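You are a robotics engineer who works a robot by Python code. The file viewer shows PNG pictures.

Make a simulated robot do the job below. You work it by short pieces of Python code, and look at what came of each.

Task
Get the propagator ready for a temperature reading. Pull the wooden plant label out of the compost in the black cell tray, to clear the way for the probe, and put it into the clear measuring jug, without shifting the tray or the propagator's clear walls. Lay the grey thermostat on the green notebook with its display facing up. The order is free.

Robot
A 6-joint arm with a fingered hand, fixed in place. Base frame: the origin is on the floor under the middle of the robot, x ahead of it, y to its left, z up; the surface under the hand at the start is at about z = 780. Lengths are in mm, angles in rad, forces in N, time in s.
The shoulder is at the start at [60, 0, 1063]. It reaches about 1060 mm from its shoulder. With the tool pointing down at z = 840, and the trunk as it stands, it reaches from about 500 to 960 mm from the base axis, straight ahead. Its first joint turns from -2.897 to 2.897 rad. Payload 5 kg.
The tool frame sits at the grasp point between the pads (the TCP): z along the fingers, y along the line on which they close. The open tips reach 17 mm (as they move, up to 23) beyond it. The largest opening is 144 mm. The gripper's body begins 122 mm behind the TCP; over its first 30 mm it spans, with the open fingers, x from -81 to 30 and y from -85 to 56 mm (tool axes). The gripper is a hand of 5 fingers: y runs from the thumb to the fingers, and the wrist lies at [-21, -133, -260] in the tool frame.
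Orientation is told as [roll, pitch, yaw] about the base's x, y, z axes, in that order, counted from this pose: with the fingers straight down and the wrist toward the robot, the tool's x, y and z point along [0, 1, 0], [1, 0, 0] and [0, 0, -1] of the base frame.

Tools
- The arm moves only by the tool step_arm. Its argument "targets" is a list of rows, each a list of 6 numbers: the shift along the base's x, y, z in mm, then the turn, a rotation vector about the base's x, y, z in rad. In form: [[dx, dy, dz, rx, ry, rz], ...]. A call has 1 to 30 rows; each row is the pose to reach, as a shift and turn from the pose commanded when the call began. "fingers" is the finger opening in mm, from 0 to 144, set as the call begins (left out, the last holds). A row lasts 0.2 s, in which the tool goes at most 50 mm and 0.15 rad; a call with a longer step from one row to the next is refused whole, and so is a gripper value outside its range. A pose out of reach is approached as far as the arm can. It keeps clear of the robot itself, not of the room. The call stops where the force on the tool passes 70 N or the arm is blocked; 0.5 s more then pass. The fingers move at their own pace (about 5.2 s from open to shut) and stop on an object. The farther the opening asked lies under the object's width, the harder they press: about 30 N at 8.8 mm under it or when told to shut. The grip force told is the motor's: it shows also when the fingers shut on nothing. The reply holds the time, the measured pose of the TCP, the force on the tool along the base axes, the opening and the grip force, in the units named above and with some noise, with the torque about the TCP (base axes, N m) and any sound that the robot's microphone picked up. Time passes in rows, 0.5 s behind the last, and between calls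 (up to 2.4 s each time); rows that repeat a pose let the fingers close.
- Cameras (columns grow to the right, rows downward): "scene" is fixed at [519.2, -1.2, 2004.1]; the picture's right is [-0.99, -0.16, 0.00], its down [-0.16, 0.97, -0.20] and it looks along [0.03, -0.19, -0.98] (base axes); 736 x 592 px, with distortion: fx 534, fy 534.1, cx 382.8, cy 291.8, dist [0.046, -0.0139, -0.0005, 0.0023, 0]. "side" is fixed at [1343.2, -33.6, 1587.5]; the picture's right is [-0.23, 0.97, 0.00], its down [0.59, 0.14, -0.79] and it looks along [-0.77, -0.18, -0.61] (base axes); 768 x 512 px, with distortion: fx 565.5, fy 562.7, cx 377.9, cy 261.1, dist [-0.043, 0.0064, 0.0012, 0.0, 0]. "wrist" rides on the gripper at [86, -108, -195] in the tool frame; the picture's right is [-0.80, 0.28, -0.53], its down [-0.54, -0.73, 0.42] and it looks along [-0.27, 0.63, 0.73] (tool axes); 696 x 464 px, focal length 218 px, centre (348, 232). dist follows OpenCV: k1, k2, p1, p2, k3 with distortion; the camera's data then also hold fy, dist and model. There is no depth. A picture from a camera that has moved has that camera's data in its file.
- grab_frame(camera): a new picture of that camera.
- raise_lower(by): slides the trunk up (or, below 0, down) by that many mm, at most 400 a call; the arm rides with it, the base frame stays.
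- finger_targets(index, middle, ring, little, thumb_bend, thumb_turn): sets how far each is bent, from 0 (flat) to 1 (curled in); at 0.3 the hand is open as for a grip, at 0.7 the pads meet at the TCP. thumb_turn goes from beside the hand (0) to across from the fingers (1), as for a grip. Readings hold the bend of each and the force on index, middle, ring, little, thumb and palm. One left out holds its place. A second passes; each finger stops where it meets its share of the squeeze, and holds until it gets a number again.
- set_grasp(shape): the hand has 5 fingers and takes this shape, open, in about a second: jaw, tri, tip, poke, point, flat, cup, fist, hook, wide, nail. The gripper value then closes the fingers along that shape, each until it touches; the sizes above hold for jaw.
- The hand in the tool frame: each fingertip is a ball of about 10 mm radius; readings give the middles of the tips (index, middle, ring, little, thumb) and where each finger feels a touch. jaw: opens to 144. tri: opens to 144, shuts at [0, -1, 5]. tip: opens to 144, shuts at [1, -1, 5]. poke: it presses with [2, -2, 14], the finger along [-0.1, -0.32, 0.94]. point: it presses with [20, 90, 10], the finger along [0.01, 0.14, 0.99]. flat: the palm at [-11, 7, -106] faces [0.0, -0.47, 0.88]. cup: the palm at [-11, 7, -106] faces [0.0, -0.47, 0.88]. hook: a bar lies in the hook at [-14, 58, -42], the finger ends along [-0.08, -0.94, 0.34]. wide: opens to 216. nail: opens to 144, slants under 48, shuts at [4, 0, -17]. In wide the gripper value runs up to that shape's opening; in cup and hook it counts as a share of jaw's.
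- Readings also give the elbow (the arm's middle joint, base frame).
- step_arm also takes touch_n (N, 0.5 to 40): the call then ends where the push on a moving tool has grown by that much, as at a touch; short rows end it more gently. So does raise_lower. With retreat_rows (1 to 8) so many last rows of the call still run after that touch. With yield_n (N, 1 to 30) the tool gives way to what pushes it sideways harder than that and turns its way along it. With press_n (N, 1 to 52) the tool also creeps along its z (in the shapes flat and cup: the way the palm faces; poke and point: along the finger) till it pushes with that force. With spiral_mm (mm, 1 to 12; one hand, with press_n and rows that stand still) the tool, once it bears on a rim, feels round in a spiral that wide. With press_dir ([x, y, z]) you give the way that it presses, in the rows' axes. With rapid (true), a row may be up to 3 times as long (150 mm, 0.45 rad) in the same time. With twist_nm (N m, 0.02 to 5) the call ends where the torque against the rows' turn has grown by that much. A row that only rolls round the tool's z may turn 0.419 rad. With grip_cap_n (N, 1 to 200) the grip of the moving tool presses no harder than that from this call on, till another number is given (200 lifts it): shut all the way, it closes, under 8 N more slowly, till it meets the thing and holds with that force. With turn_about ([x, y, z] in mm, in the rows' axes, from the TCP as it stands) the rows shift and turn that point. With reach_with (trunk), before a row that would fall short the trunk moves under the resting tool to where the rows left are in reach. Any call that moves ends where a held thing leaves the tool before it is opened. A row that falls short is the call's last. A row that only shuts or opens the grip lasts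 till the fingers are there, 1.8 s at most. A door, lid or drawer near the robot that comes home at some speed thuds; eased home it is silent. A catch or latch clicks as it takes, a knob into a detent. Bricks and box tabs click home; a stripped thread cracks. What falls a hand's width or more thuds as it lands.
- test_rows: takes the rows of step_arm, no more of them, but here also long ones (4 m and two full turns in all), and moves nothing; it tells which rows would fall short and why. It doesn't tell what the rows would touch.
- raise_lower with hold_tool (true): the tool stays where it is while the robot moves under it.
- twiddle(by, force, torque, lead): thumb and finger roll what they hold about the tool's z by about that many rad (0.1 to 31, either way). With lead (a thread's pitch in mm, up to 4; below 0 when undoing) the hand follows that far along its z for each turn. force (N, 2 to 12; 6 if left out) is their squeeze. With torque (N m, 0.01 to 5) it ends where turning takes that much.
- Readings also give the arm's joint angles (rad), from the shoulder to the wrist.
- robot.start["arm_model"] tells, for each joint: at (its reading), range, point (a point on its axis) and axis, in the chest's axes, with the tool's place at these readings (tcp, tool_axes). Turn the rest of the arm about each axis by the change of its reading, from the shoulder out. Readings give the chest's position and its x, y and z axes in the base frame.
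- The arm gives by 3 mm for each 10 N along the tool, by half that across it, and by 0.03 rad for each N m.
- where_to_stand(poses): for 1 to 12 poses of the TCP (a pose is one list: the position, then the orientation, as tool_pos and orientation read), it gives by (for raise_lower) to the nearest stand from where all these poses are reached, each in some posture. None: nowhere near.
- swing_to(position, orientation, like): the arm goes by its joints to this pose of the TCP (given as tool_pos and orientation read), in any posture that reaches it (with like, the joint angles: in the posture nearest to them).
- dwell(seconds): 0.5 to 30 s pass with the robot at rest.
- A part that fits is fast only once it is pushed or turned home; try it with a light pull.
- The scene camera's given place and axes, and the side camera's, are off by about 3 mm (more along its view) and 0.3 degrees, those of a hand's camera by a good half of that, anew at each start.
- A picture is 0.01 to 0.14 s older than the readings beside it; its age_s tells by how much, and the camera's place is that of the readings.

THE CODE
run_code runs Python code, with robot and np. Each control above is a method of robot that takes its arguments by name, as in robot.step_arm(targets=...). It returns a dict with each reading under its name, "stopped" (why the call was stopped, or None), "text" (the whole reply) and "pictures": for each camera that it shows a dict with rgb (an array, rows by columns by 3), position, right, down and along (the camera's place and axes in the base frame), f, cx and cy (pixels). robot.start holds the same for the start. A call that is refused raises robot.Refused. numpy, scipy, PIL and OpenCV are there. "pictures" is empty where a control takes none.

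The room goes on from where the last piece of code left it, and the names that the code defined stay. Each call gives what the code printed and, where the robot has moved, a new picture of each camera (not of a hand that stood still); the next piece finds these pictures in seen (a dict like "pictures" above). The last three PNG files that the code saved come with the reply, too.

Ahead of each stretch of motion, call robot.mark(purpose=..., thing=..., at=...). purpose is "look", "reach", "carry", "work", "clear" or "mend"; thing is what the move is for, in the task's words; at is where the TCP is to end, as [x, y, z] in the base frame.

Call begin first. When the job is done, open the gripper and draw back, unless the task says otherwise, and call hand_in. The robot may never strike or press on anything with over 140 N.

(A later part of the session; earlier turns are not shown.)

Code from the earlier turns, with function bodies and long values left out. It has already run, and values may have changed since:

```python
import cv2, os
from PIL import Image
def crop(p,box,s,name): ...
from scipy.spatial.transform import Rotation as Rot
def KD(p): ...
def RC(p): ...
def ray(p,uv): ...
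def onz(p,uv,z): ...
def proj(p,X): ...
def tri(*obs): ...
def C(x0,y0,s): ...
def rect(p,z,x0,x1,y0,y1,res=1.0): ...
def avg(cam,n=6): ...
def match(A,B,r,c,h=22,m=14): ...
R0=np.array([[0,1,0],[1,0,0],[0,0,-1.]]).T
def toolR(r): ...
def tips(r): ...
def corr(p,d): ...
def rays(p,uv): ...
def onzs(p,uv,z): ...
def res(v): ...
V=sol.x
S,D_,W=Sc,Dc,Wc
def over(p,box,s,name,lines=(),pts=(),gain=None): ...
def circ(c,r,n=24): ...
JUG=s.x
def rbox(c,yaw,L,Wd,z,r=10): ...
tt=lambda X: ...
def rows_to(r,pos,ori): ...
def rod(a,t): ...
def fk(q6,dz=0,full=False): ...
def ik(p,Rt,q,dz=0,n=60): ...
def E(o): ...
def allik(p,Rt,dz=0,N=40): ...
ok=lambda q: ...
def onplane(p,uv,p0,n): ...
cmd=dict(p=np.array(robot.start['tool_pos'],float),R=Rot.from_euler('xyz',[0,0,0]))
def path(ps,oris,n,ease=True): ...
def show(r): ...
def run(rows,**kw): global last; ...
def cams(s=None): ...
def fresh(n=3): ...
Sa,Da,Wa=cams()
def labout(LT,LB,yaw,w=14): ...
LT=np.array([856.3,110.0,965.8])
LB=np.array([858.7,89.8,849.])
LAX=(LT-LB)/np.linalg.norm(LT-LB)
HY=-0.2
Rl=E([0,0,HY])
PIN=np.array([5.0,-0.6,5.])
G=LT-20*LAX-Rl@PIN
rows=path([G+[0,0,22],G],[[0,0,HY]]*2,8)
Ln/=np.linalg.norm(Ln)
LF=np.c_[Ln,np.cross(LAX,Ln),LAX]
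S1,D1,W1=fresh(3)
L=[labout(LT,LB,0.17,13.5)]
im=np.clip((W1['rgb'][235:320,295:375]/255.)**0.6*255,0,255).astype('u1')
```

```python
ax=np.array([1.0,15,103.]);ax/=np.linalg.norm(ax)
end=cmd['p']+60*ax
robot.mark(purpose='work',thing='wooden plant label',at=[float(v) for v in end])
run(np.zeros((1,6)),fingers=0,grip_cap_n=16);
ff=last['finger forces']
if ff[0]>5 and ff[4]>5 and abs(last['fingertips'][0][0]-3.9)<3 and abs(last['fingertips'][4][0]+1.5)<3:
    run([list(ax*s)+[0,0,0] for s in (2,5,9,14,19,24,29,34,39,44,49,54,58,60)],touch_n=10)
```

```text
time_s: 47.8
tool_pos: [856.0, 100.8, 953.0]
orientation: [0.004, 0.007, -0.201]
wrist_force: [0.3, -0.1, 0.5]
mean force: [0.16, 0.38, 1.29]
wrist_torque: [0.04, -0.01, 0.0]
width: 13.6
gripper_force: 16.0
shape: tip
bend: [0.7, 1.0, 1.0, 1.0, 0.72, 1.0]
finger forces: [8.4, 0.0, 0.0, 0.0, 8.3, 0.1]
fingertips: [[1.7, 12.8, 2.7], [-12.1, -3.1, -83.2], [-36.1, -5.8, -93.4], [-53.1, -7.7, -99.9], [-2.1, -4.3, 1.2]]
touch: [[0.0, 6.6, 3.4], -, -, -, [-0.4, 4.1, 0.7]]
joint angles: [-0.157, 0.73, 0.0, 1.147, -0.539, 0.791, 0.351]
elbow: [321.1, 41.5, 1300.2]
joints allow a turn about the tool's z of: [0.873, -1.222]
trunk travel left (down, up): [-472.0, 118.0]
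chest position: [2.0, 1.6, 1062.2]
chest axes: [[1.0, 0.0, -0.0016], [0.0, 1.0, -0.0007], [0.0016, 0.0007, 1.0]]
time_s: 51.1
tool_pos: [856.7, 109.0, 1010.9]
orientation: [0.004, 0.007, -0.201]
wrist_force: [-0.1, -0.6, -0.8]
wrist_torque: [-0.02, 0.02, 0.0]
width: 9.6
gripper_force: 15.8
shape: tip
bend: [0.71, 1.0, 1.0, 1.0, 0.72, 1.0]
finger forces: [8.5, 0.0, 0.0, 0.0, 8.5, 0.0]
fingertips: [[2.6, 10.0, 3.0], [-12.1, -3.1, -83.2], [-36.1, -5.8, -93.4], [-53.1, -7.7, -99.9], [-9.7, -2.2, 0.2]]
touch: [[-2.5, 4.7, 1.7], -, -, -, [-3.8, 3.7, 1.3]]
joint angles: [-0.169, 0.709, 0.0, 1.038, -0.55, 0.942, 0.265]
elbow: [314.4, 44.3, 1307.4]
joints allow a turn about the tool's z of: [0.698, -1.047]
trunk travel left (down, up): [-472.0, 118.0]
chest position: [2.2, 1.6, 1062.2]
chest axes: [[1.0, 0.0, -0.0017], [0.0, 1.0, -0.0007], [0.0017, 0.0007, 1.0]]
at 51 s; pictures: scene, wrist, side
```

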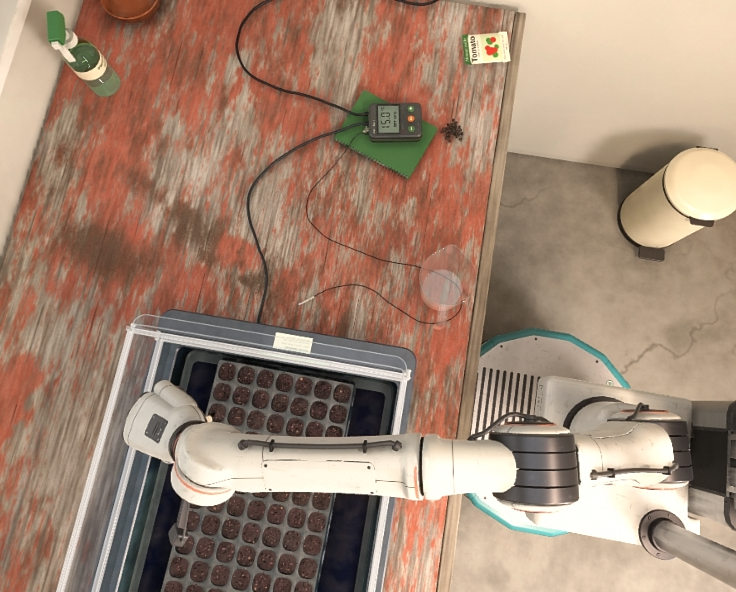

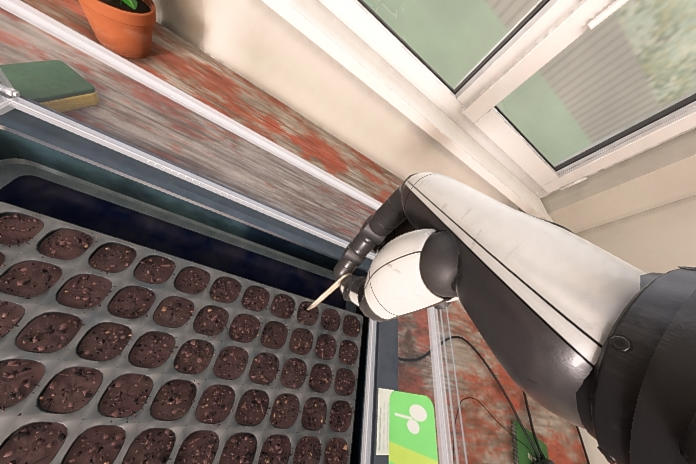

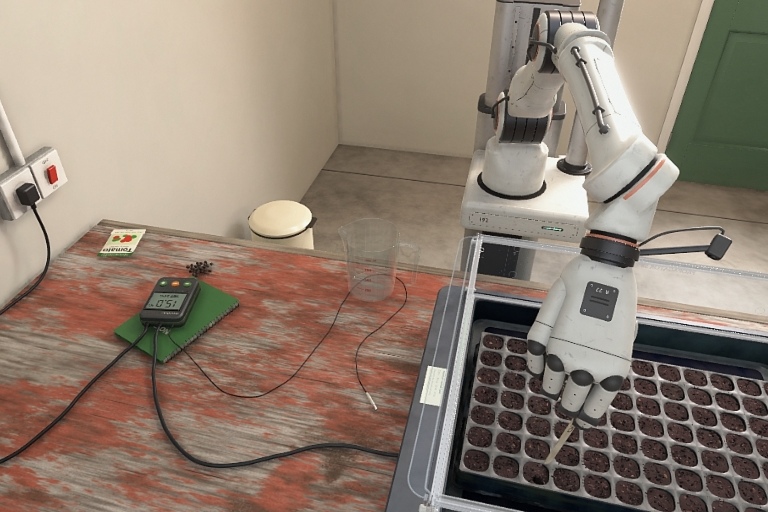

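```python
Wa=corr(last['pictures']['wrist'],V[12:18]) if 'wrist' in last['pictures'] else cams()[2]
S1,D1,W1=fresh(2)
def gam(p,box,s): return np.array(Image.fromarray(np.clip((p['rgb'][box[1]:box[3],box[0]:box[2]]/255.)**0.65*255,0,255).astype('u1')).resize(((box[2]-box[0])*s,(box[3]-box[1])*s),Image.BICUBIC))
Image.fromarray(np.hstack([gam(Wa,(295,235,375,320),9),gam(W1,(295,235,375,320),9)])).save('a.png')
over(D1,(520,390,620,495),10,'b.png',pts=[tips(last)])
over(S1,(180,390,250,445),12,'c.png')
```

```text
at 51 s; pictures: a.png, b.png, c.png
```

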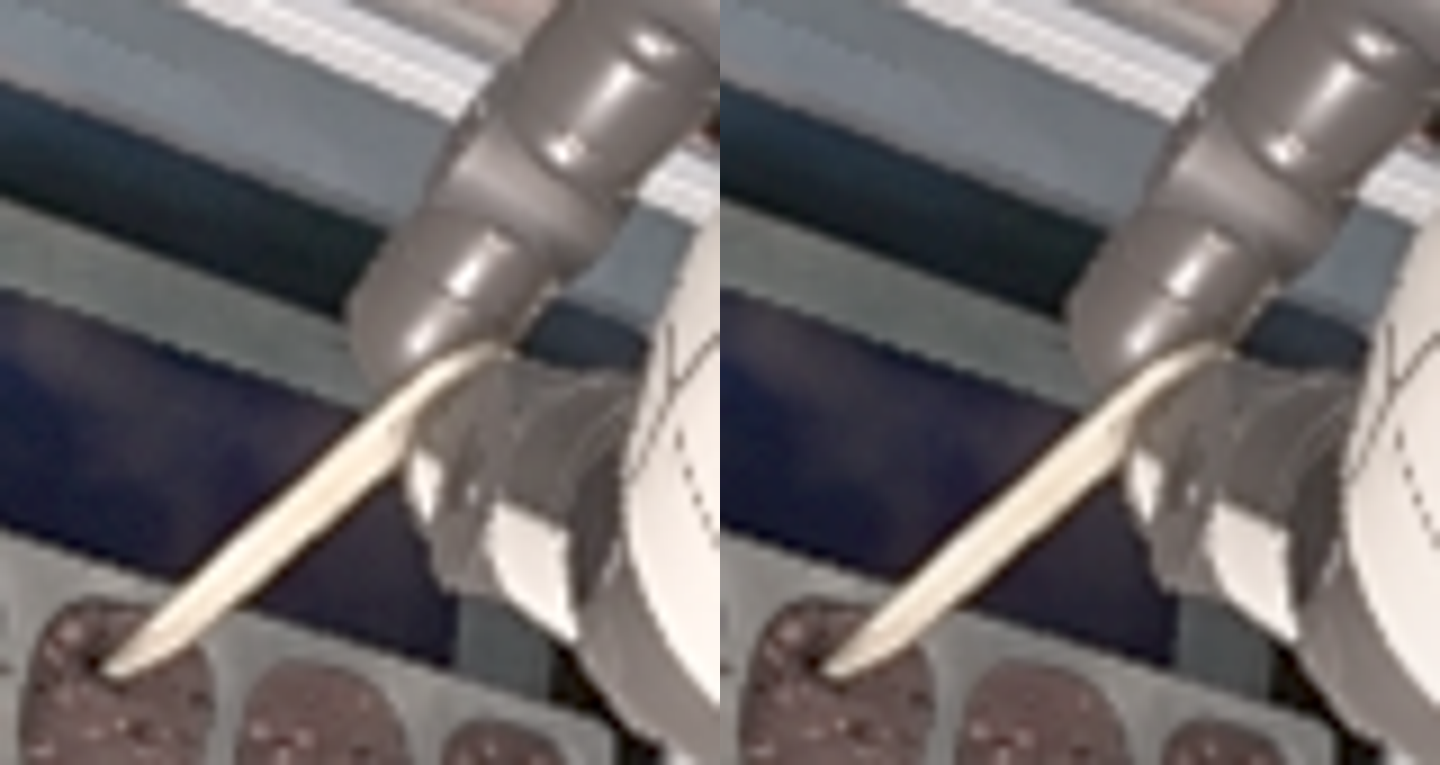

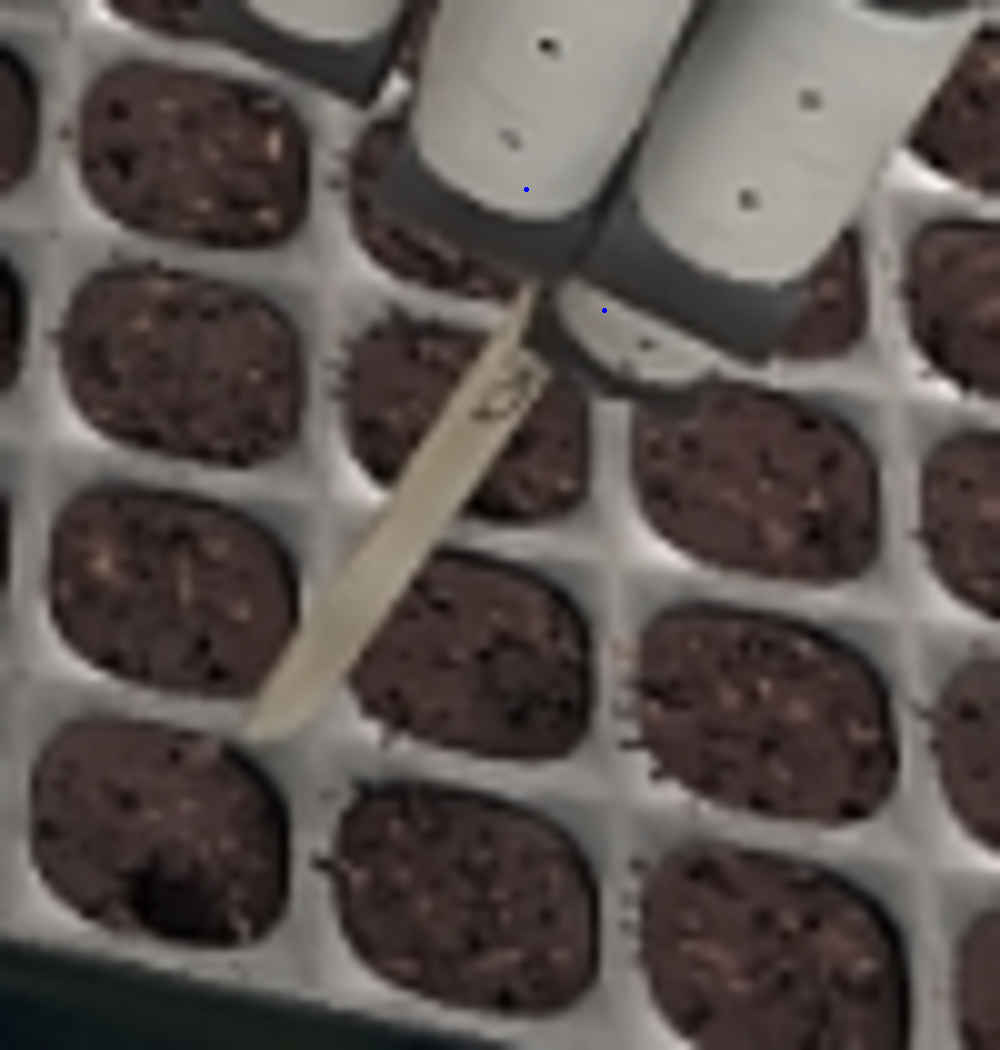

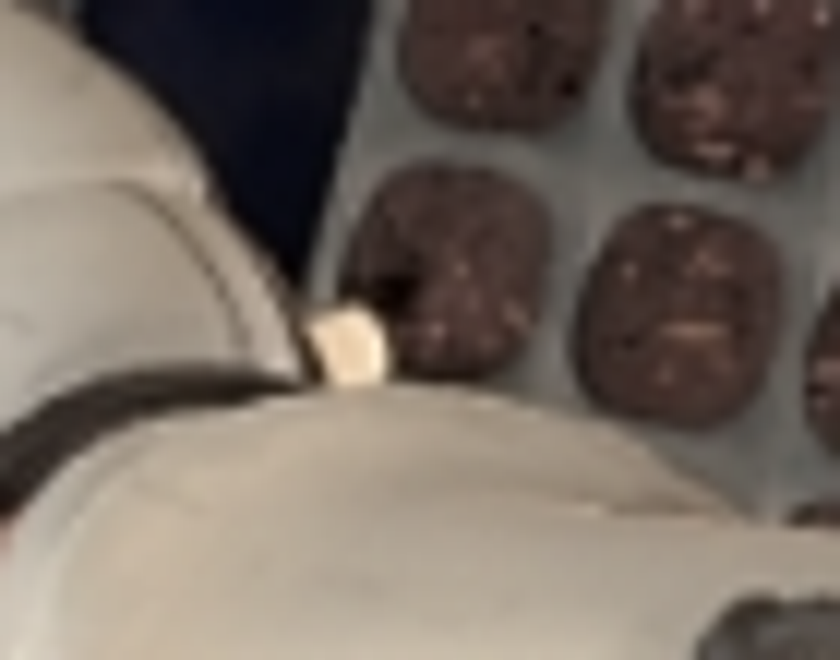

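```python
b=C(520,390,10);c=C(295,235,9)
LP=tri((D1,b(250,737)),(W1,c(103,673)));print(LP)
LPt=(LP[0]-last['tool_pos'])@toolR(last);print(LPt)
JC=np.array([419,-270.])
JY=-0.45
# point of the label a little to one side of the jug's middle
Rj=E([0,0,JY]);off=Rj@LPt;print(off)
above=np.r_[JC+[2,8],1095]
p=cmd['p']
rows=path([[p[0]-25,p[1],1200],[600,-110,1205],[above[0]+5,above[1]+5,1200],above],[[0,0,HY],[0,0,-.33],[0,0,JY],[0,0,JY]],30)
print(np.linalg.norm(np.diff(rows[:,:3],axis=0),axis=1).max())
print(np.array([cmd['p']+q[:3]+(Rot.from_rotvec(q[3:])*cmd['R']).as_matrix()@R0@LPt for q in rows]))
print(robot.test_rows(targets=rows.tolist())['text'])
```

```text
(array([847.9 ,  92.56, 876.23]), array([2.95, 2.95]))
[-18.41  -4.4  134.63]
[ -11.96  -14.66 -134.63]
39.133060990978905
[[ 848.64   93.05  877.87]
 [ 847.78   93.    883.97]
 [ 846.23   92.79  894.02]
 [ 843.77   92.2   907.89]
 [ 840.09   90.9   925.31]
 [ 834.73   88.42  945.9 ]
 [ 827.05   84.07  969.02]
 [ 816.24   76.97  993.61]
 [ 801.39   66.04 1017.94]
 [ 781.96   50.46 1039.46]
 [ 758.37   30.32 1055.58]
 [ 731.98    6.7  1064.95]
 [ 704.23  -18.97 1067.92]
 [ 675.82  -45.39 1068.45]
 [ 646.94  -71.93 1068.84]
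 [ 617.89  -98.27 1069.07]
 [ 588.96 -124.1  1069.11]
 [ 560.47 -149.11 1068.95]
 [ 532.71 -173.   1068.57]
 [ 505.98 -195.5  1067.98]
 [ 480.76 -216.41 1065.54]
 [ 458.11 -235.22 1057.89]
 [ 439.44 -250.79 1044.7 ]
 [ 425.98 -262.08 1027.44]
 [ 417.61 -269.16 1009.11]
 [ 412.97 -273.14  992.36]
 [ 410.63 -275.19  978.62]
 [ 409.56 -276.16  968.54]
 [ 409.14 -276.56  962.42]
 [ 409.04 -276.66  960.37]]
every row is in reach
fingertips at the last pose, as now bent (base frame): [[430.0, -264.0, 1093.0], [413.0, -273.0, 1179.0], [400.0, -293.0, 1189.0], [391.0, -308.0, 1196.0], [415.0, -271.0, 1096.0]]
at 51 s; pictures: scene, wrist, side
```

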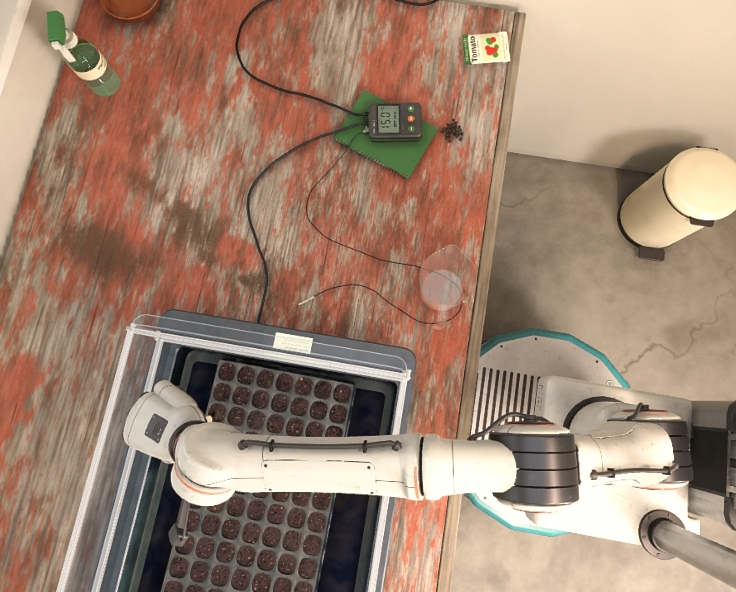

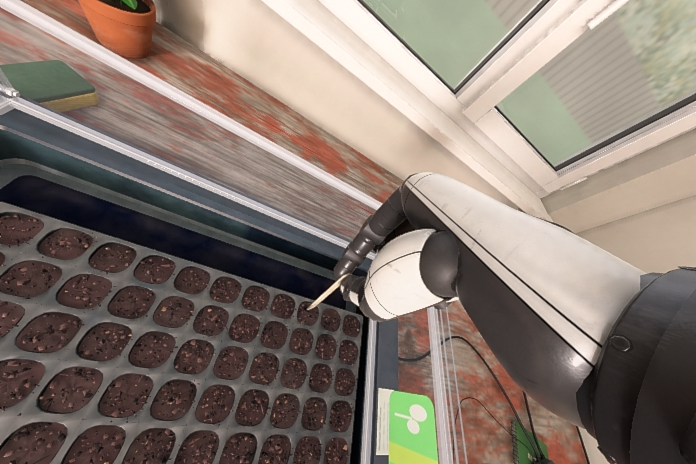

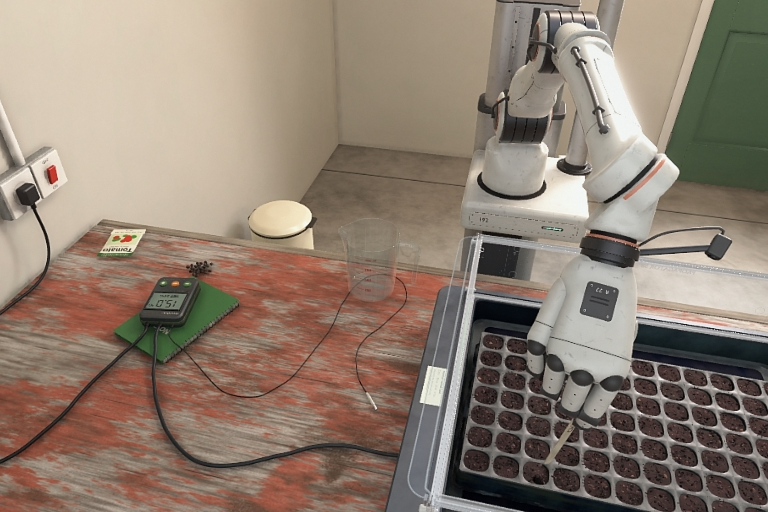

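```python
above=np.r_[JC+[2,6],1085]
rows=path([[p[0]-25,p[1],1182],[600,-110,1185],[above[0]+5,above[1]+5,1180],above],[[0,0,HY],[0,0,-.33],[0,0,JY],[0,0,JY]],28)
robot.mark(purpose='carry',thing='wooden plant label',at=[float(above[0]),float(above[1]),925.])
run(rows,grip_cap_n=6);
```

```text
time_s: 57.5
tool_pos: [420.5, -266.5, 1085.5]
orientation: [0.001, 0.001, -0.455]
wrist_force: [0.7, -0.7, -1.1]
wrist_torque: [-0.02, 0.01, 0.0]
width: 0.0
gripper_force: 0.0
shape: tip
bend: [0.67, 0.94, 0.96, 0.97, 0.7, 1.0]
finger forces: [0.1, 0.1, 0.0, 0.1, 0.1, 0.1]
fingertips: [[0.8, 13.6, 5.6], [-11.1, -5.9, -68.8], [-35.6, -10.2, -81.0], [-52.3, -12.6, -90.0], [0.6, -7.2, 3.8]]
joint angles: [0.778, -0.347, 0.0, 2.164, 0.072, 0.845, -0.705]
elbow: [1.8, 57.8, 1410.7]
joints allow a turn about the tool's z of: [4.189, -1.745]
trunk travel left (down, up): [-472.0, 118.0]
chest position: [-0.9, -0.7, 1062.9]
chest axes: [[1.0, 0.0, -0.0001], [0.0, 1.0, 0.0001], [0.0001, -0.0001, 1.0]]
heard: thud
stopped in row 28: the held thing left the tool; the commanded pose is now the measured one
at 58 s; pictures: scene, wrist, side
```

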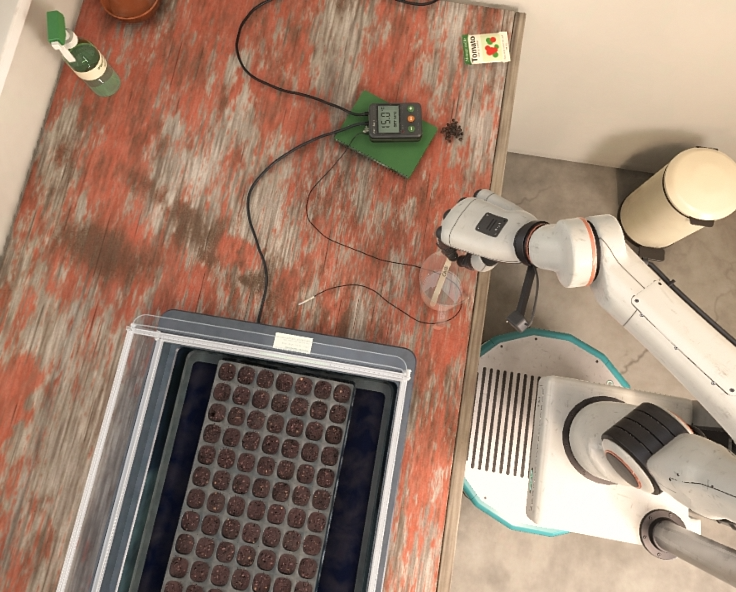

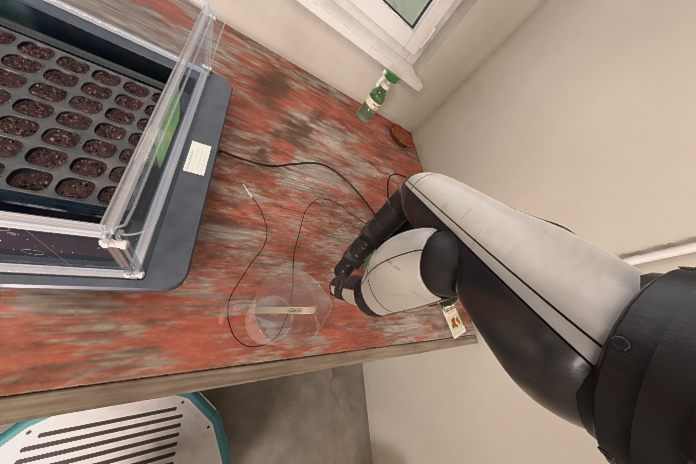

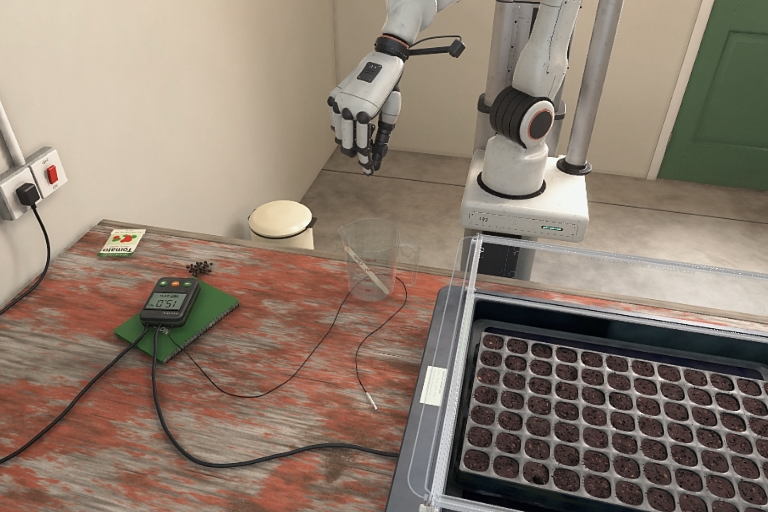

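```python
S1,D1,W1=fresh(3)
L=[circ(JUG[:3],JUG[3]),circ([419,-270,781],47)]
over(D1,(320,205,430,315),9,'a.png',pts=L)
over(W1,(210,255,350,360),7,'b.png',pts=L)
over(S1,(400,230,485,340),9,'c.png',pts=L)
def shift(A,B,box):
    f=lambda p:cv2.cvtColor(p['rgb'][box[1]:box[3],box[0]:box[2]],cv2.COLOR_RGB2GRAY).astype('f4')
    cc,M=cv2.findTransformECC(f(A),f(B),np.eye(2,3,dtype='f4'),cv2.MOTION_TRANSLATION);return round(cc,3),M[:,2]
for n,box in dict(tray1=(225,365,345,410),tray2=(180,520,320,590),wall_far=(118,312,150,350),wall_near=(390,355,416,390),notebook=(385,160,420,182),probe=(292,288,325,312)).items(): print(n,shift(S,S1,box))
for n,box in dict(wall=(455,228,490,260),wall2=(415,485,455,511),tray=(600,380,760,500)).items(): print(n,shift(D_,D1,box))
print('thermostat since release',shift(Sa,S1,(368,105,395,140)))
```

```text
tray1 (1.0, array([ 0., -0.], dtype=float32))
tray2 (1.0, array([ 0., -0.], dtype=float32))
wall_far (1.0, array([-0.01, -0.01], dtype=float32))
wall_near (1.0, array([-0.04,  0.01], dtype=float32))
notebook (0.468, array([-0.22,  0.04], dtype=float32))
probe (0.995, array([-0.04,  0.06], dtype=float32))
wall (1.0, array([ 0.02, -0.  ], dtype=float32))
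wall2 (1.0, array([-0.01, -0.  ], dtype=float32))
tray (1.0, array([-0.,  0.], dtype=float32))
thermostat since release (0.986, array([0.01, 0.05], dtype=float32))
at 58 s; pictures: a.png, b.png, c.png
```

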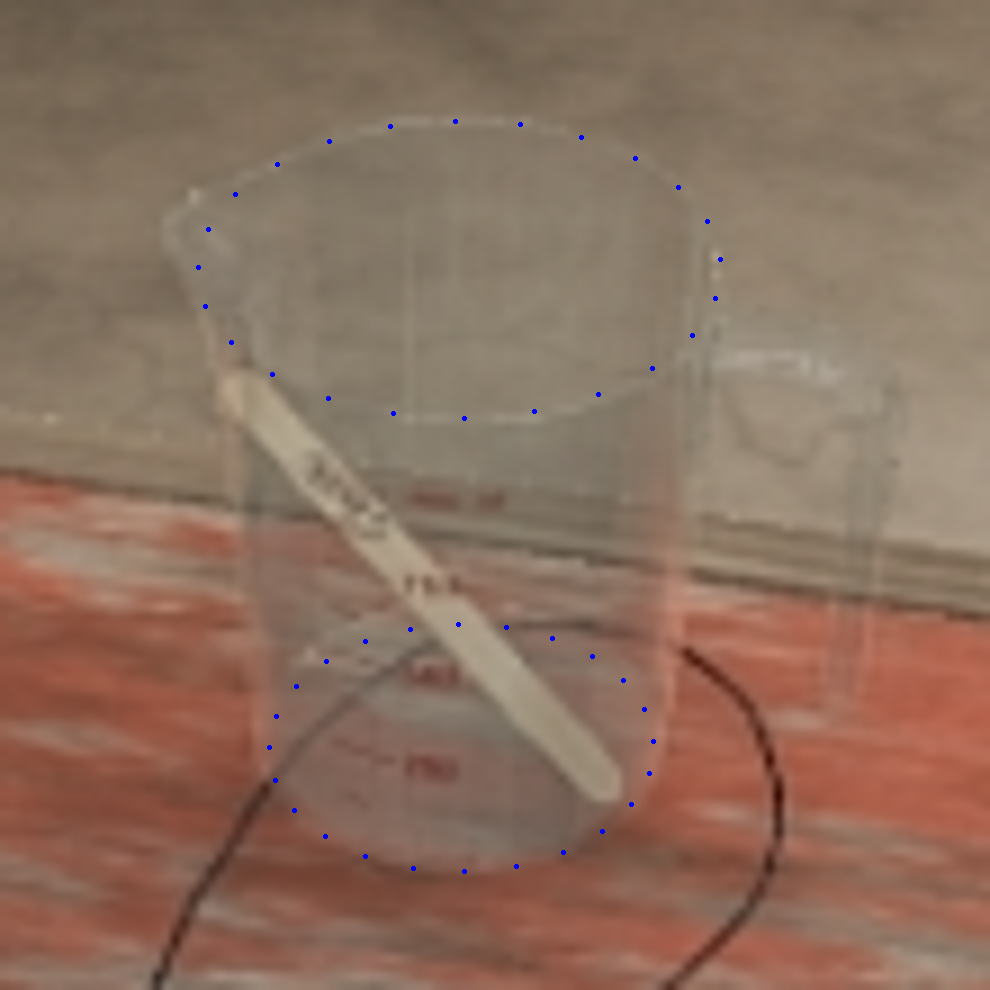

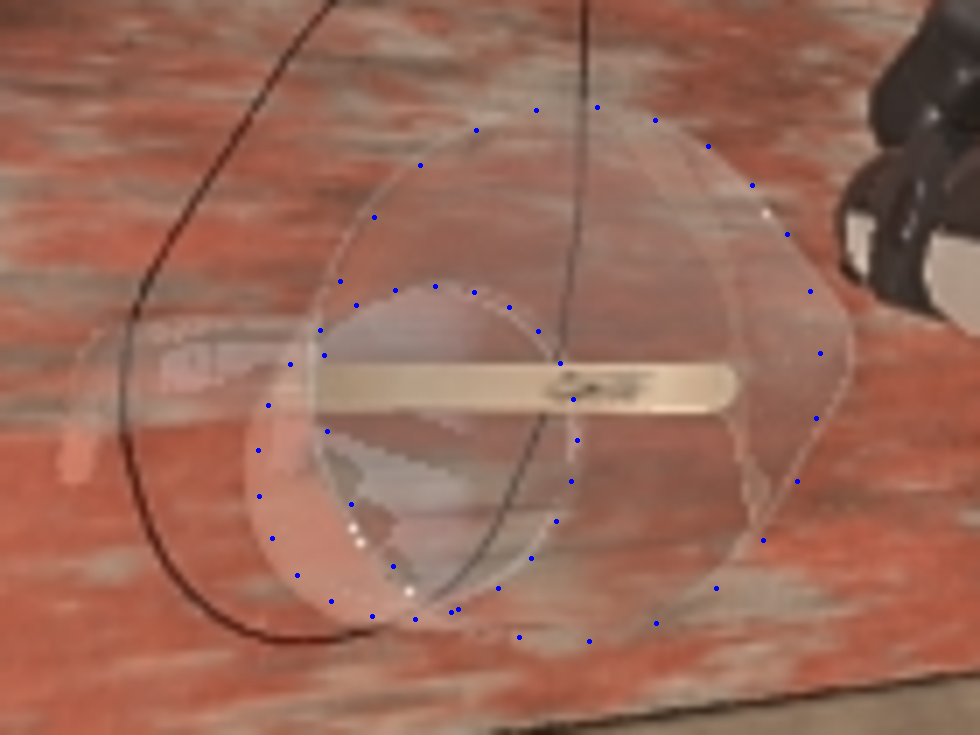

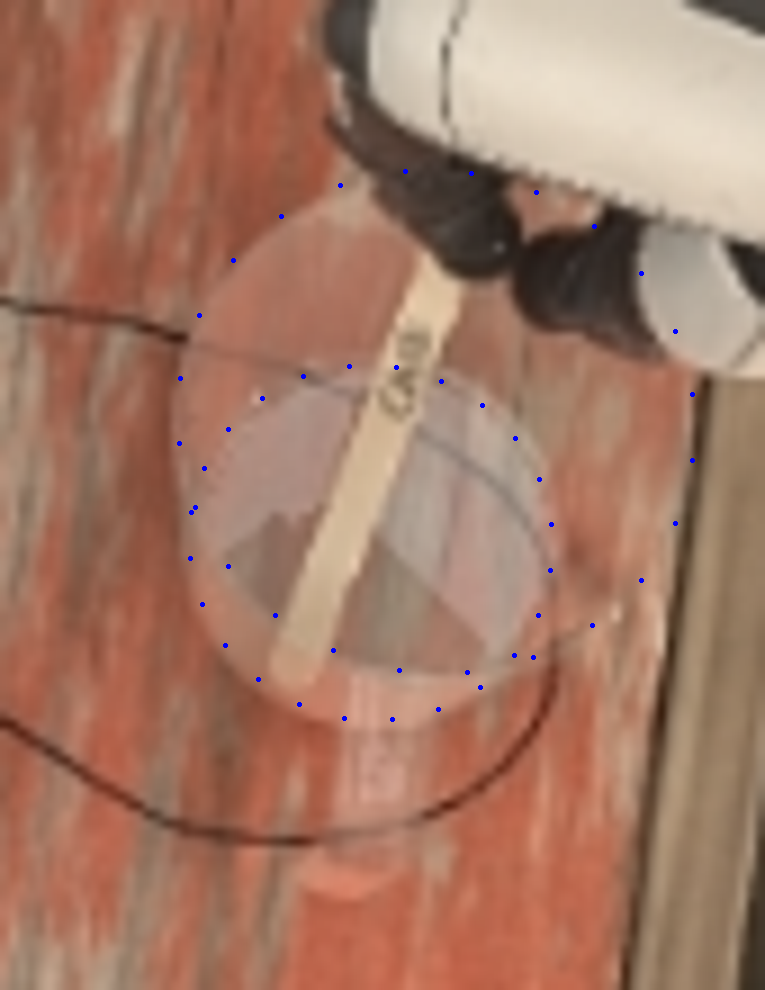

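```python
end=[405,-335,1140]
robot.mark(purpose='clear',thing='wooden plant label',at=end)
run(path([end],[[0,0,JY]],12),fingers=144,grip_cap_n=200);
```

```text
time_s: 61.0
tool_pos: [404.8, -333.6, 1140.9]
orientation: [0.001, 0.001, -0.455]
wrist_force: [-0.1, 0.2, 0.9]
wrist_torque: [0.0, 0.01, -0.01]
width: 135.2
gripper_force: 0.0
shape: tip
bend: [0.31, 0.93, 0.95, 0.96, 0.33, 0.97]
finger forces: [0.0, 0.0, 0.0, 0.1, 0.0, 0.0]
fingertips: [[-0.1, 78.8, 4.9], [-11.9, -5.1, -67.7], [-36.6, -9.4, -78.2], [-52.8, -10.9, -88.1], [0.4, -83.0, 2.7]]
joint angles: [0.935, -0.241, 0.0, 1.944, 0.091, 1.037, -0.915]
elbow: [34.7, 37.9, 1417.3]
joints allow a turn about the tool's z of: [2.618, -1.571]
trunk travel left (down, up): [-472.0, 118.0]
chest position: [-0.8, -0.8, 1062.9]
chest axes: [[1.0, 0.0, -0.0002], [0.0, 1.0, 0.0002], [0.0002, -0.0002, 1.0]]
at 61 s; pictures: scene, wrist, side
```

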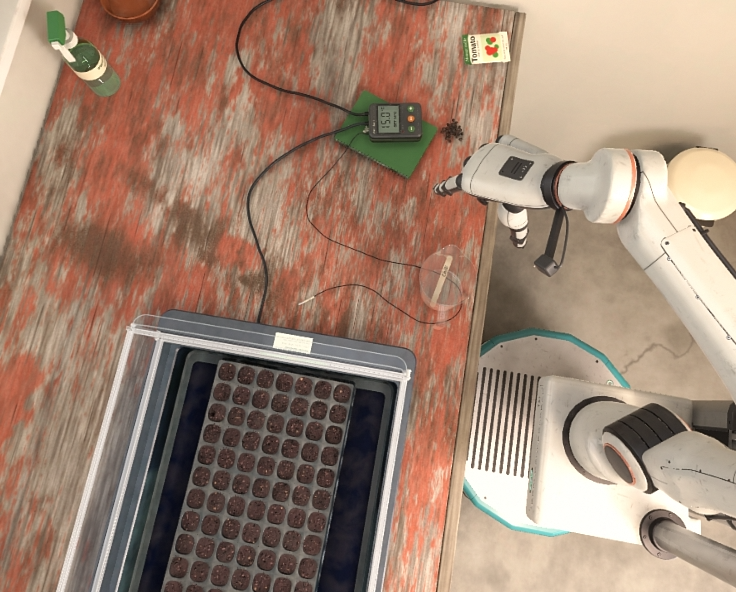

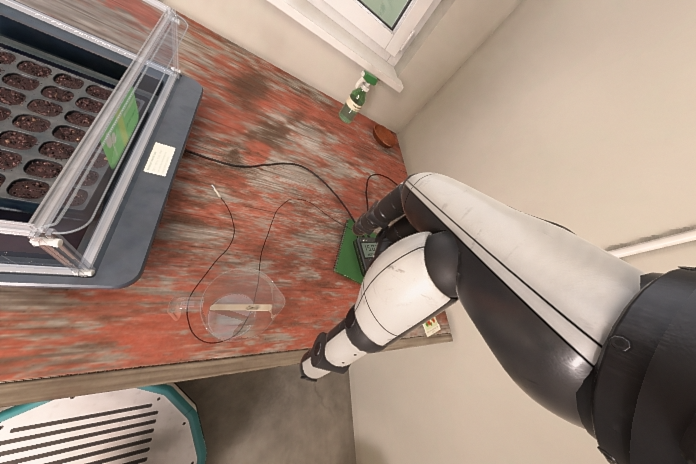

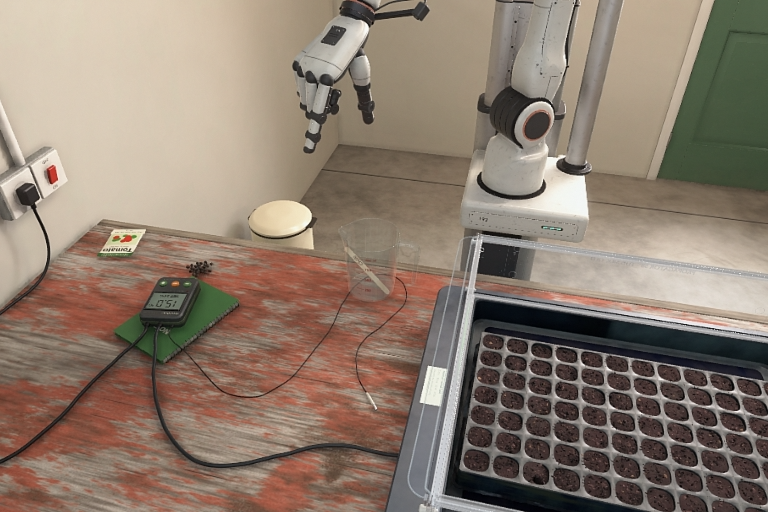

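Request:
hand_in()

```text
Handed in.
```

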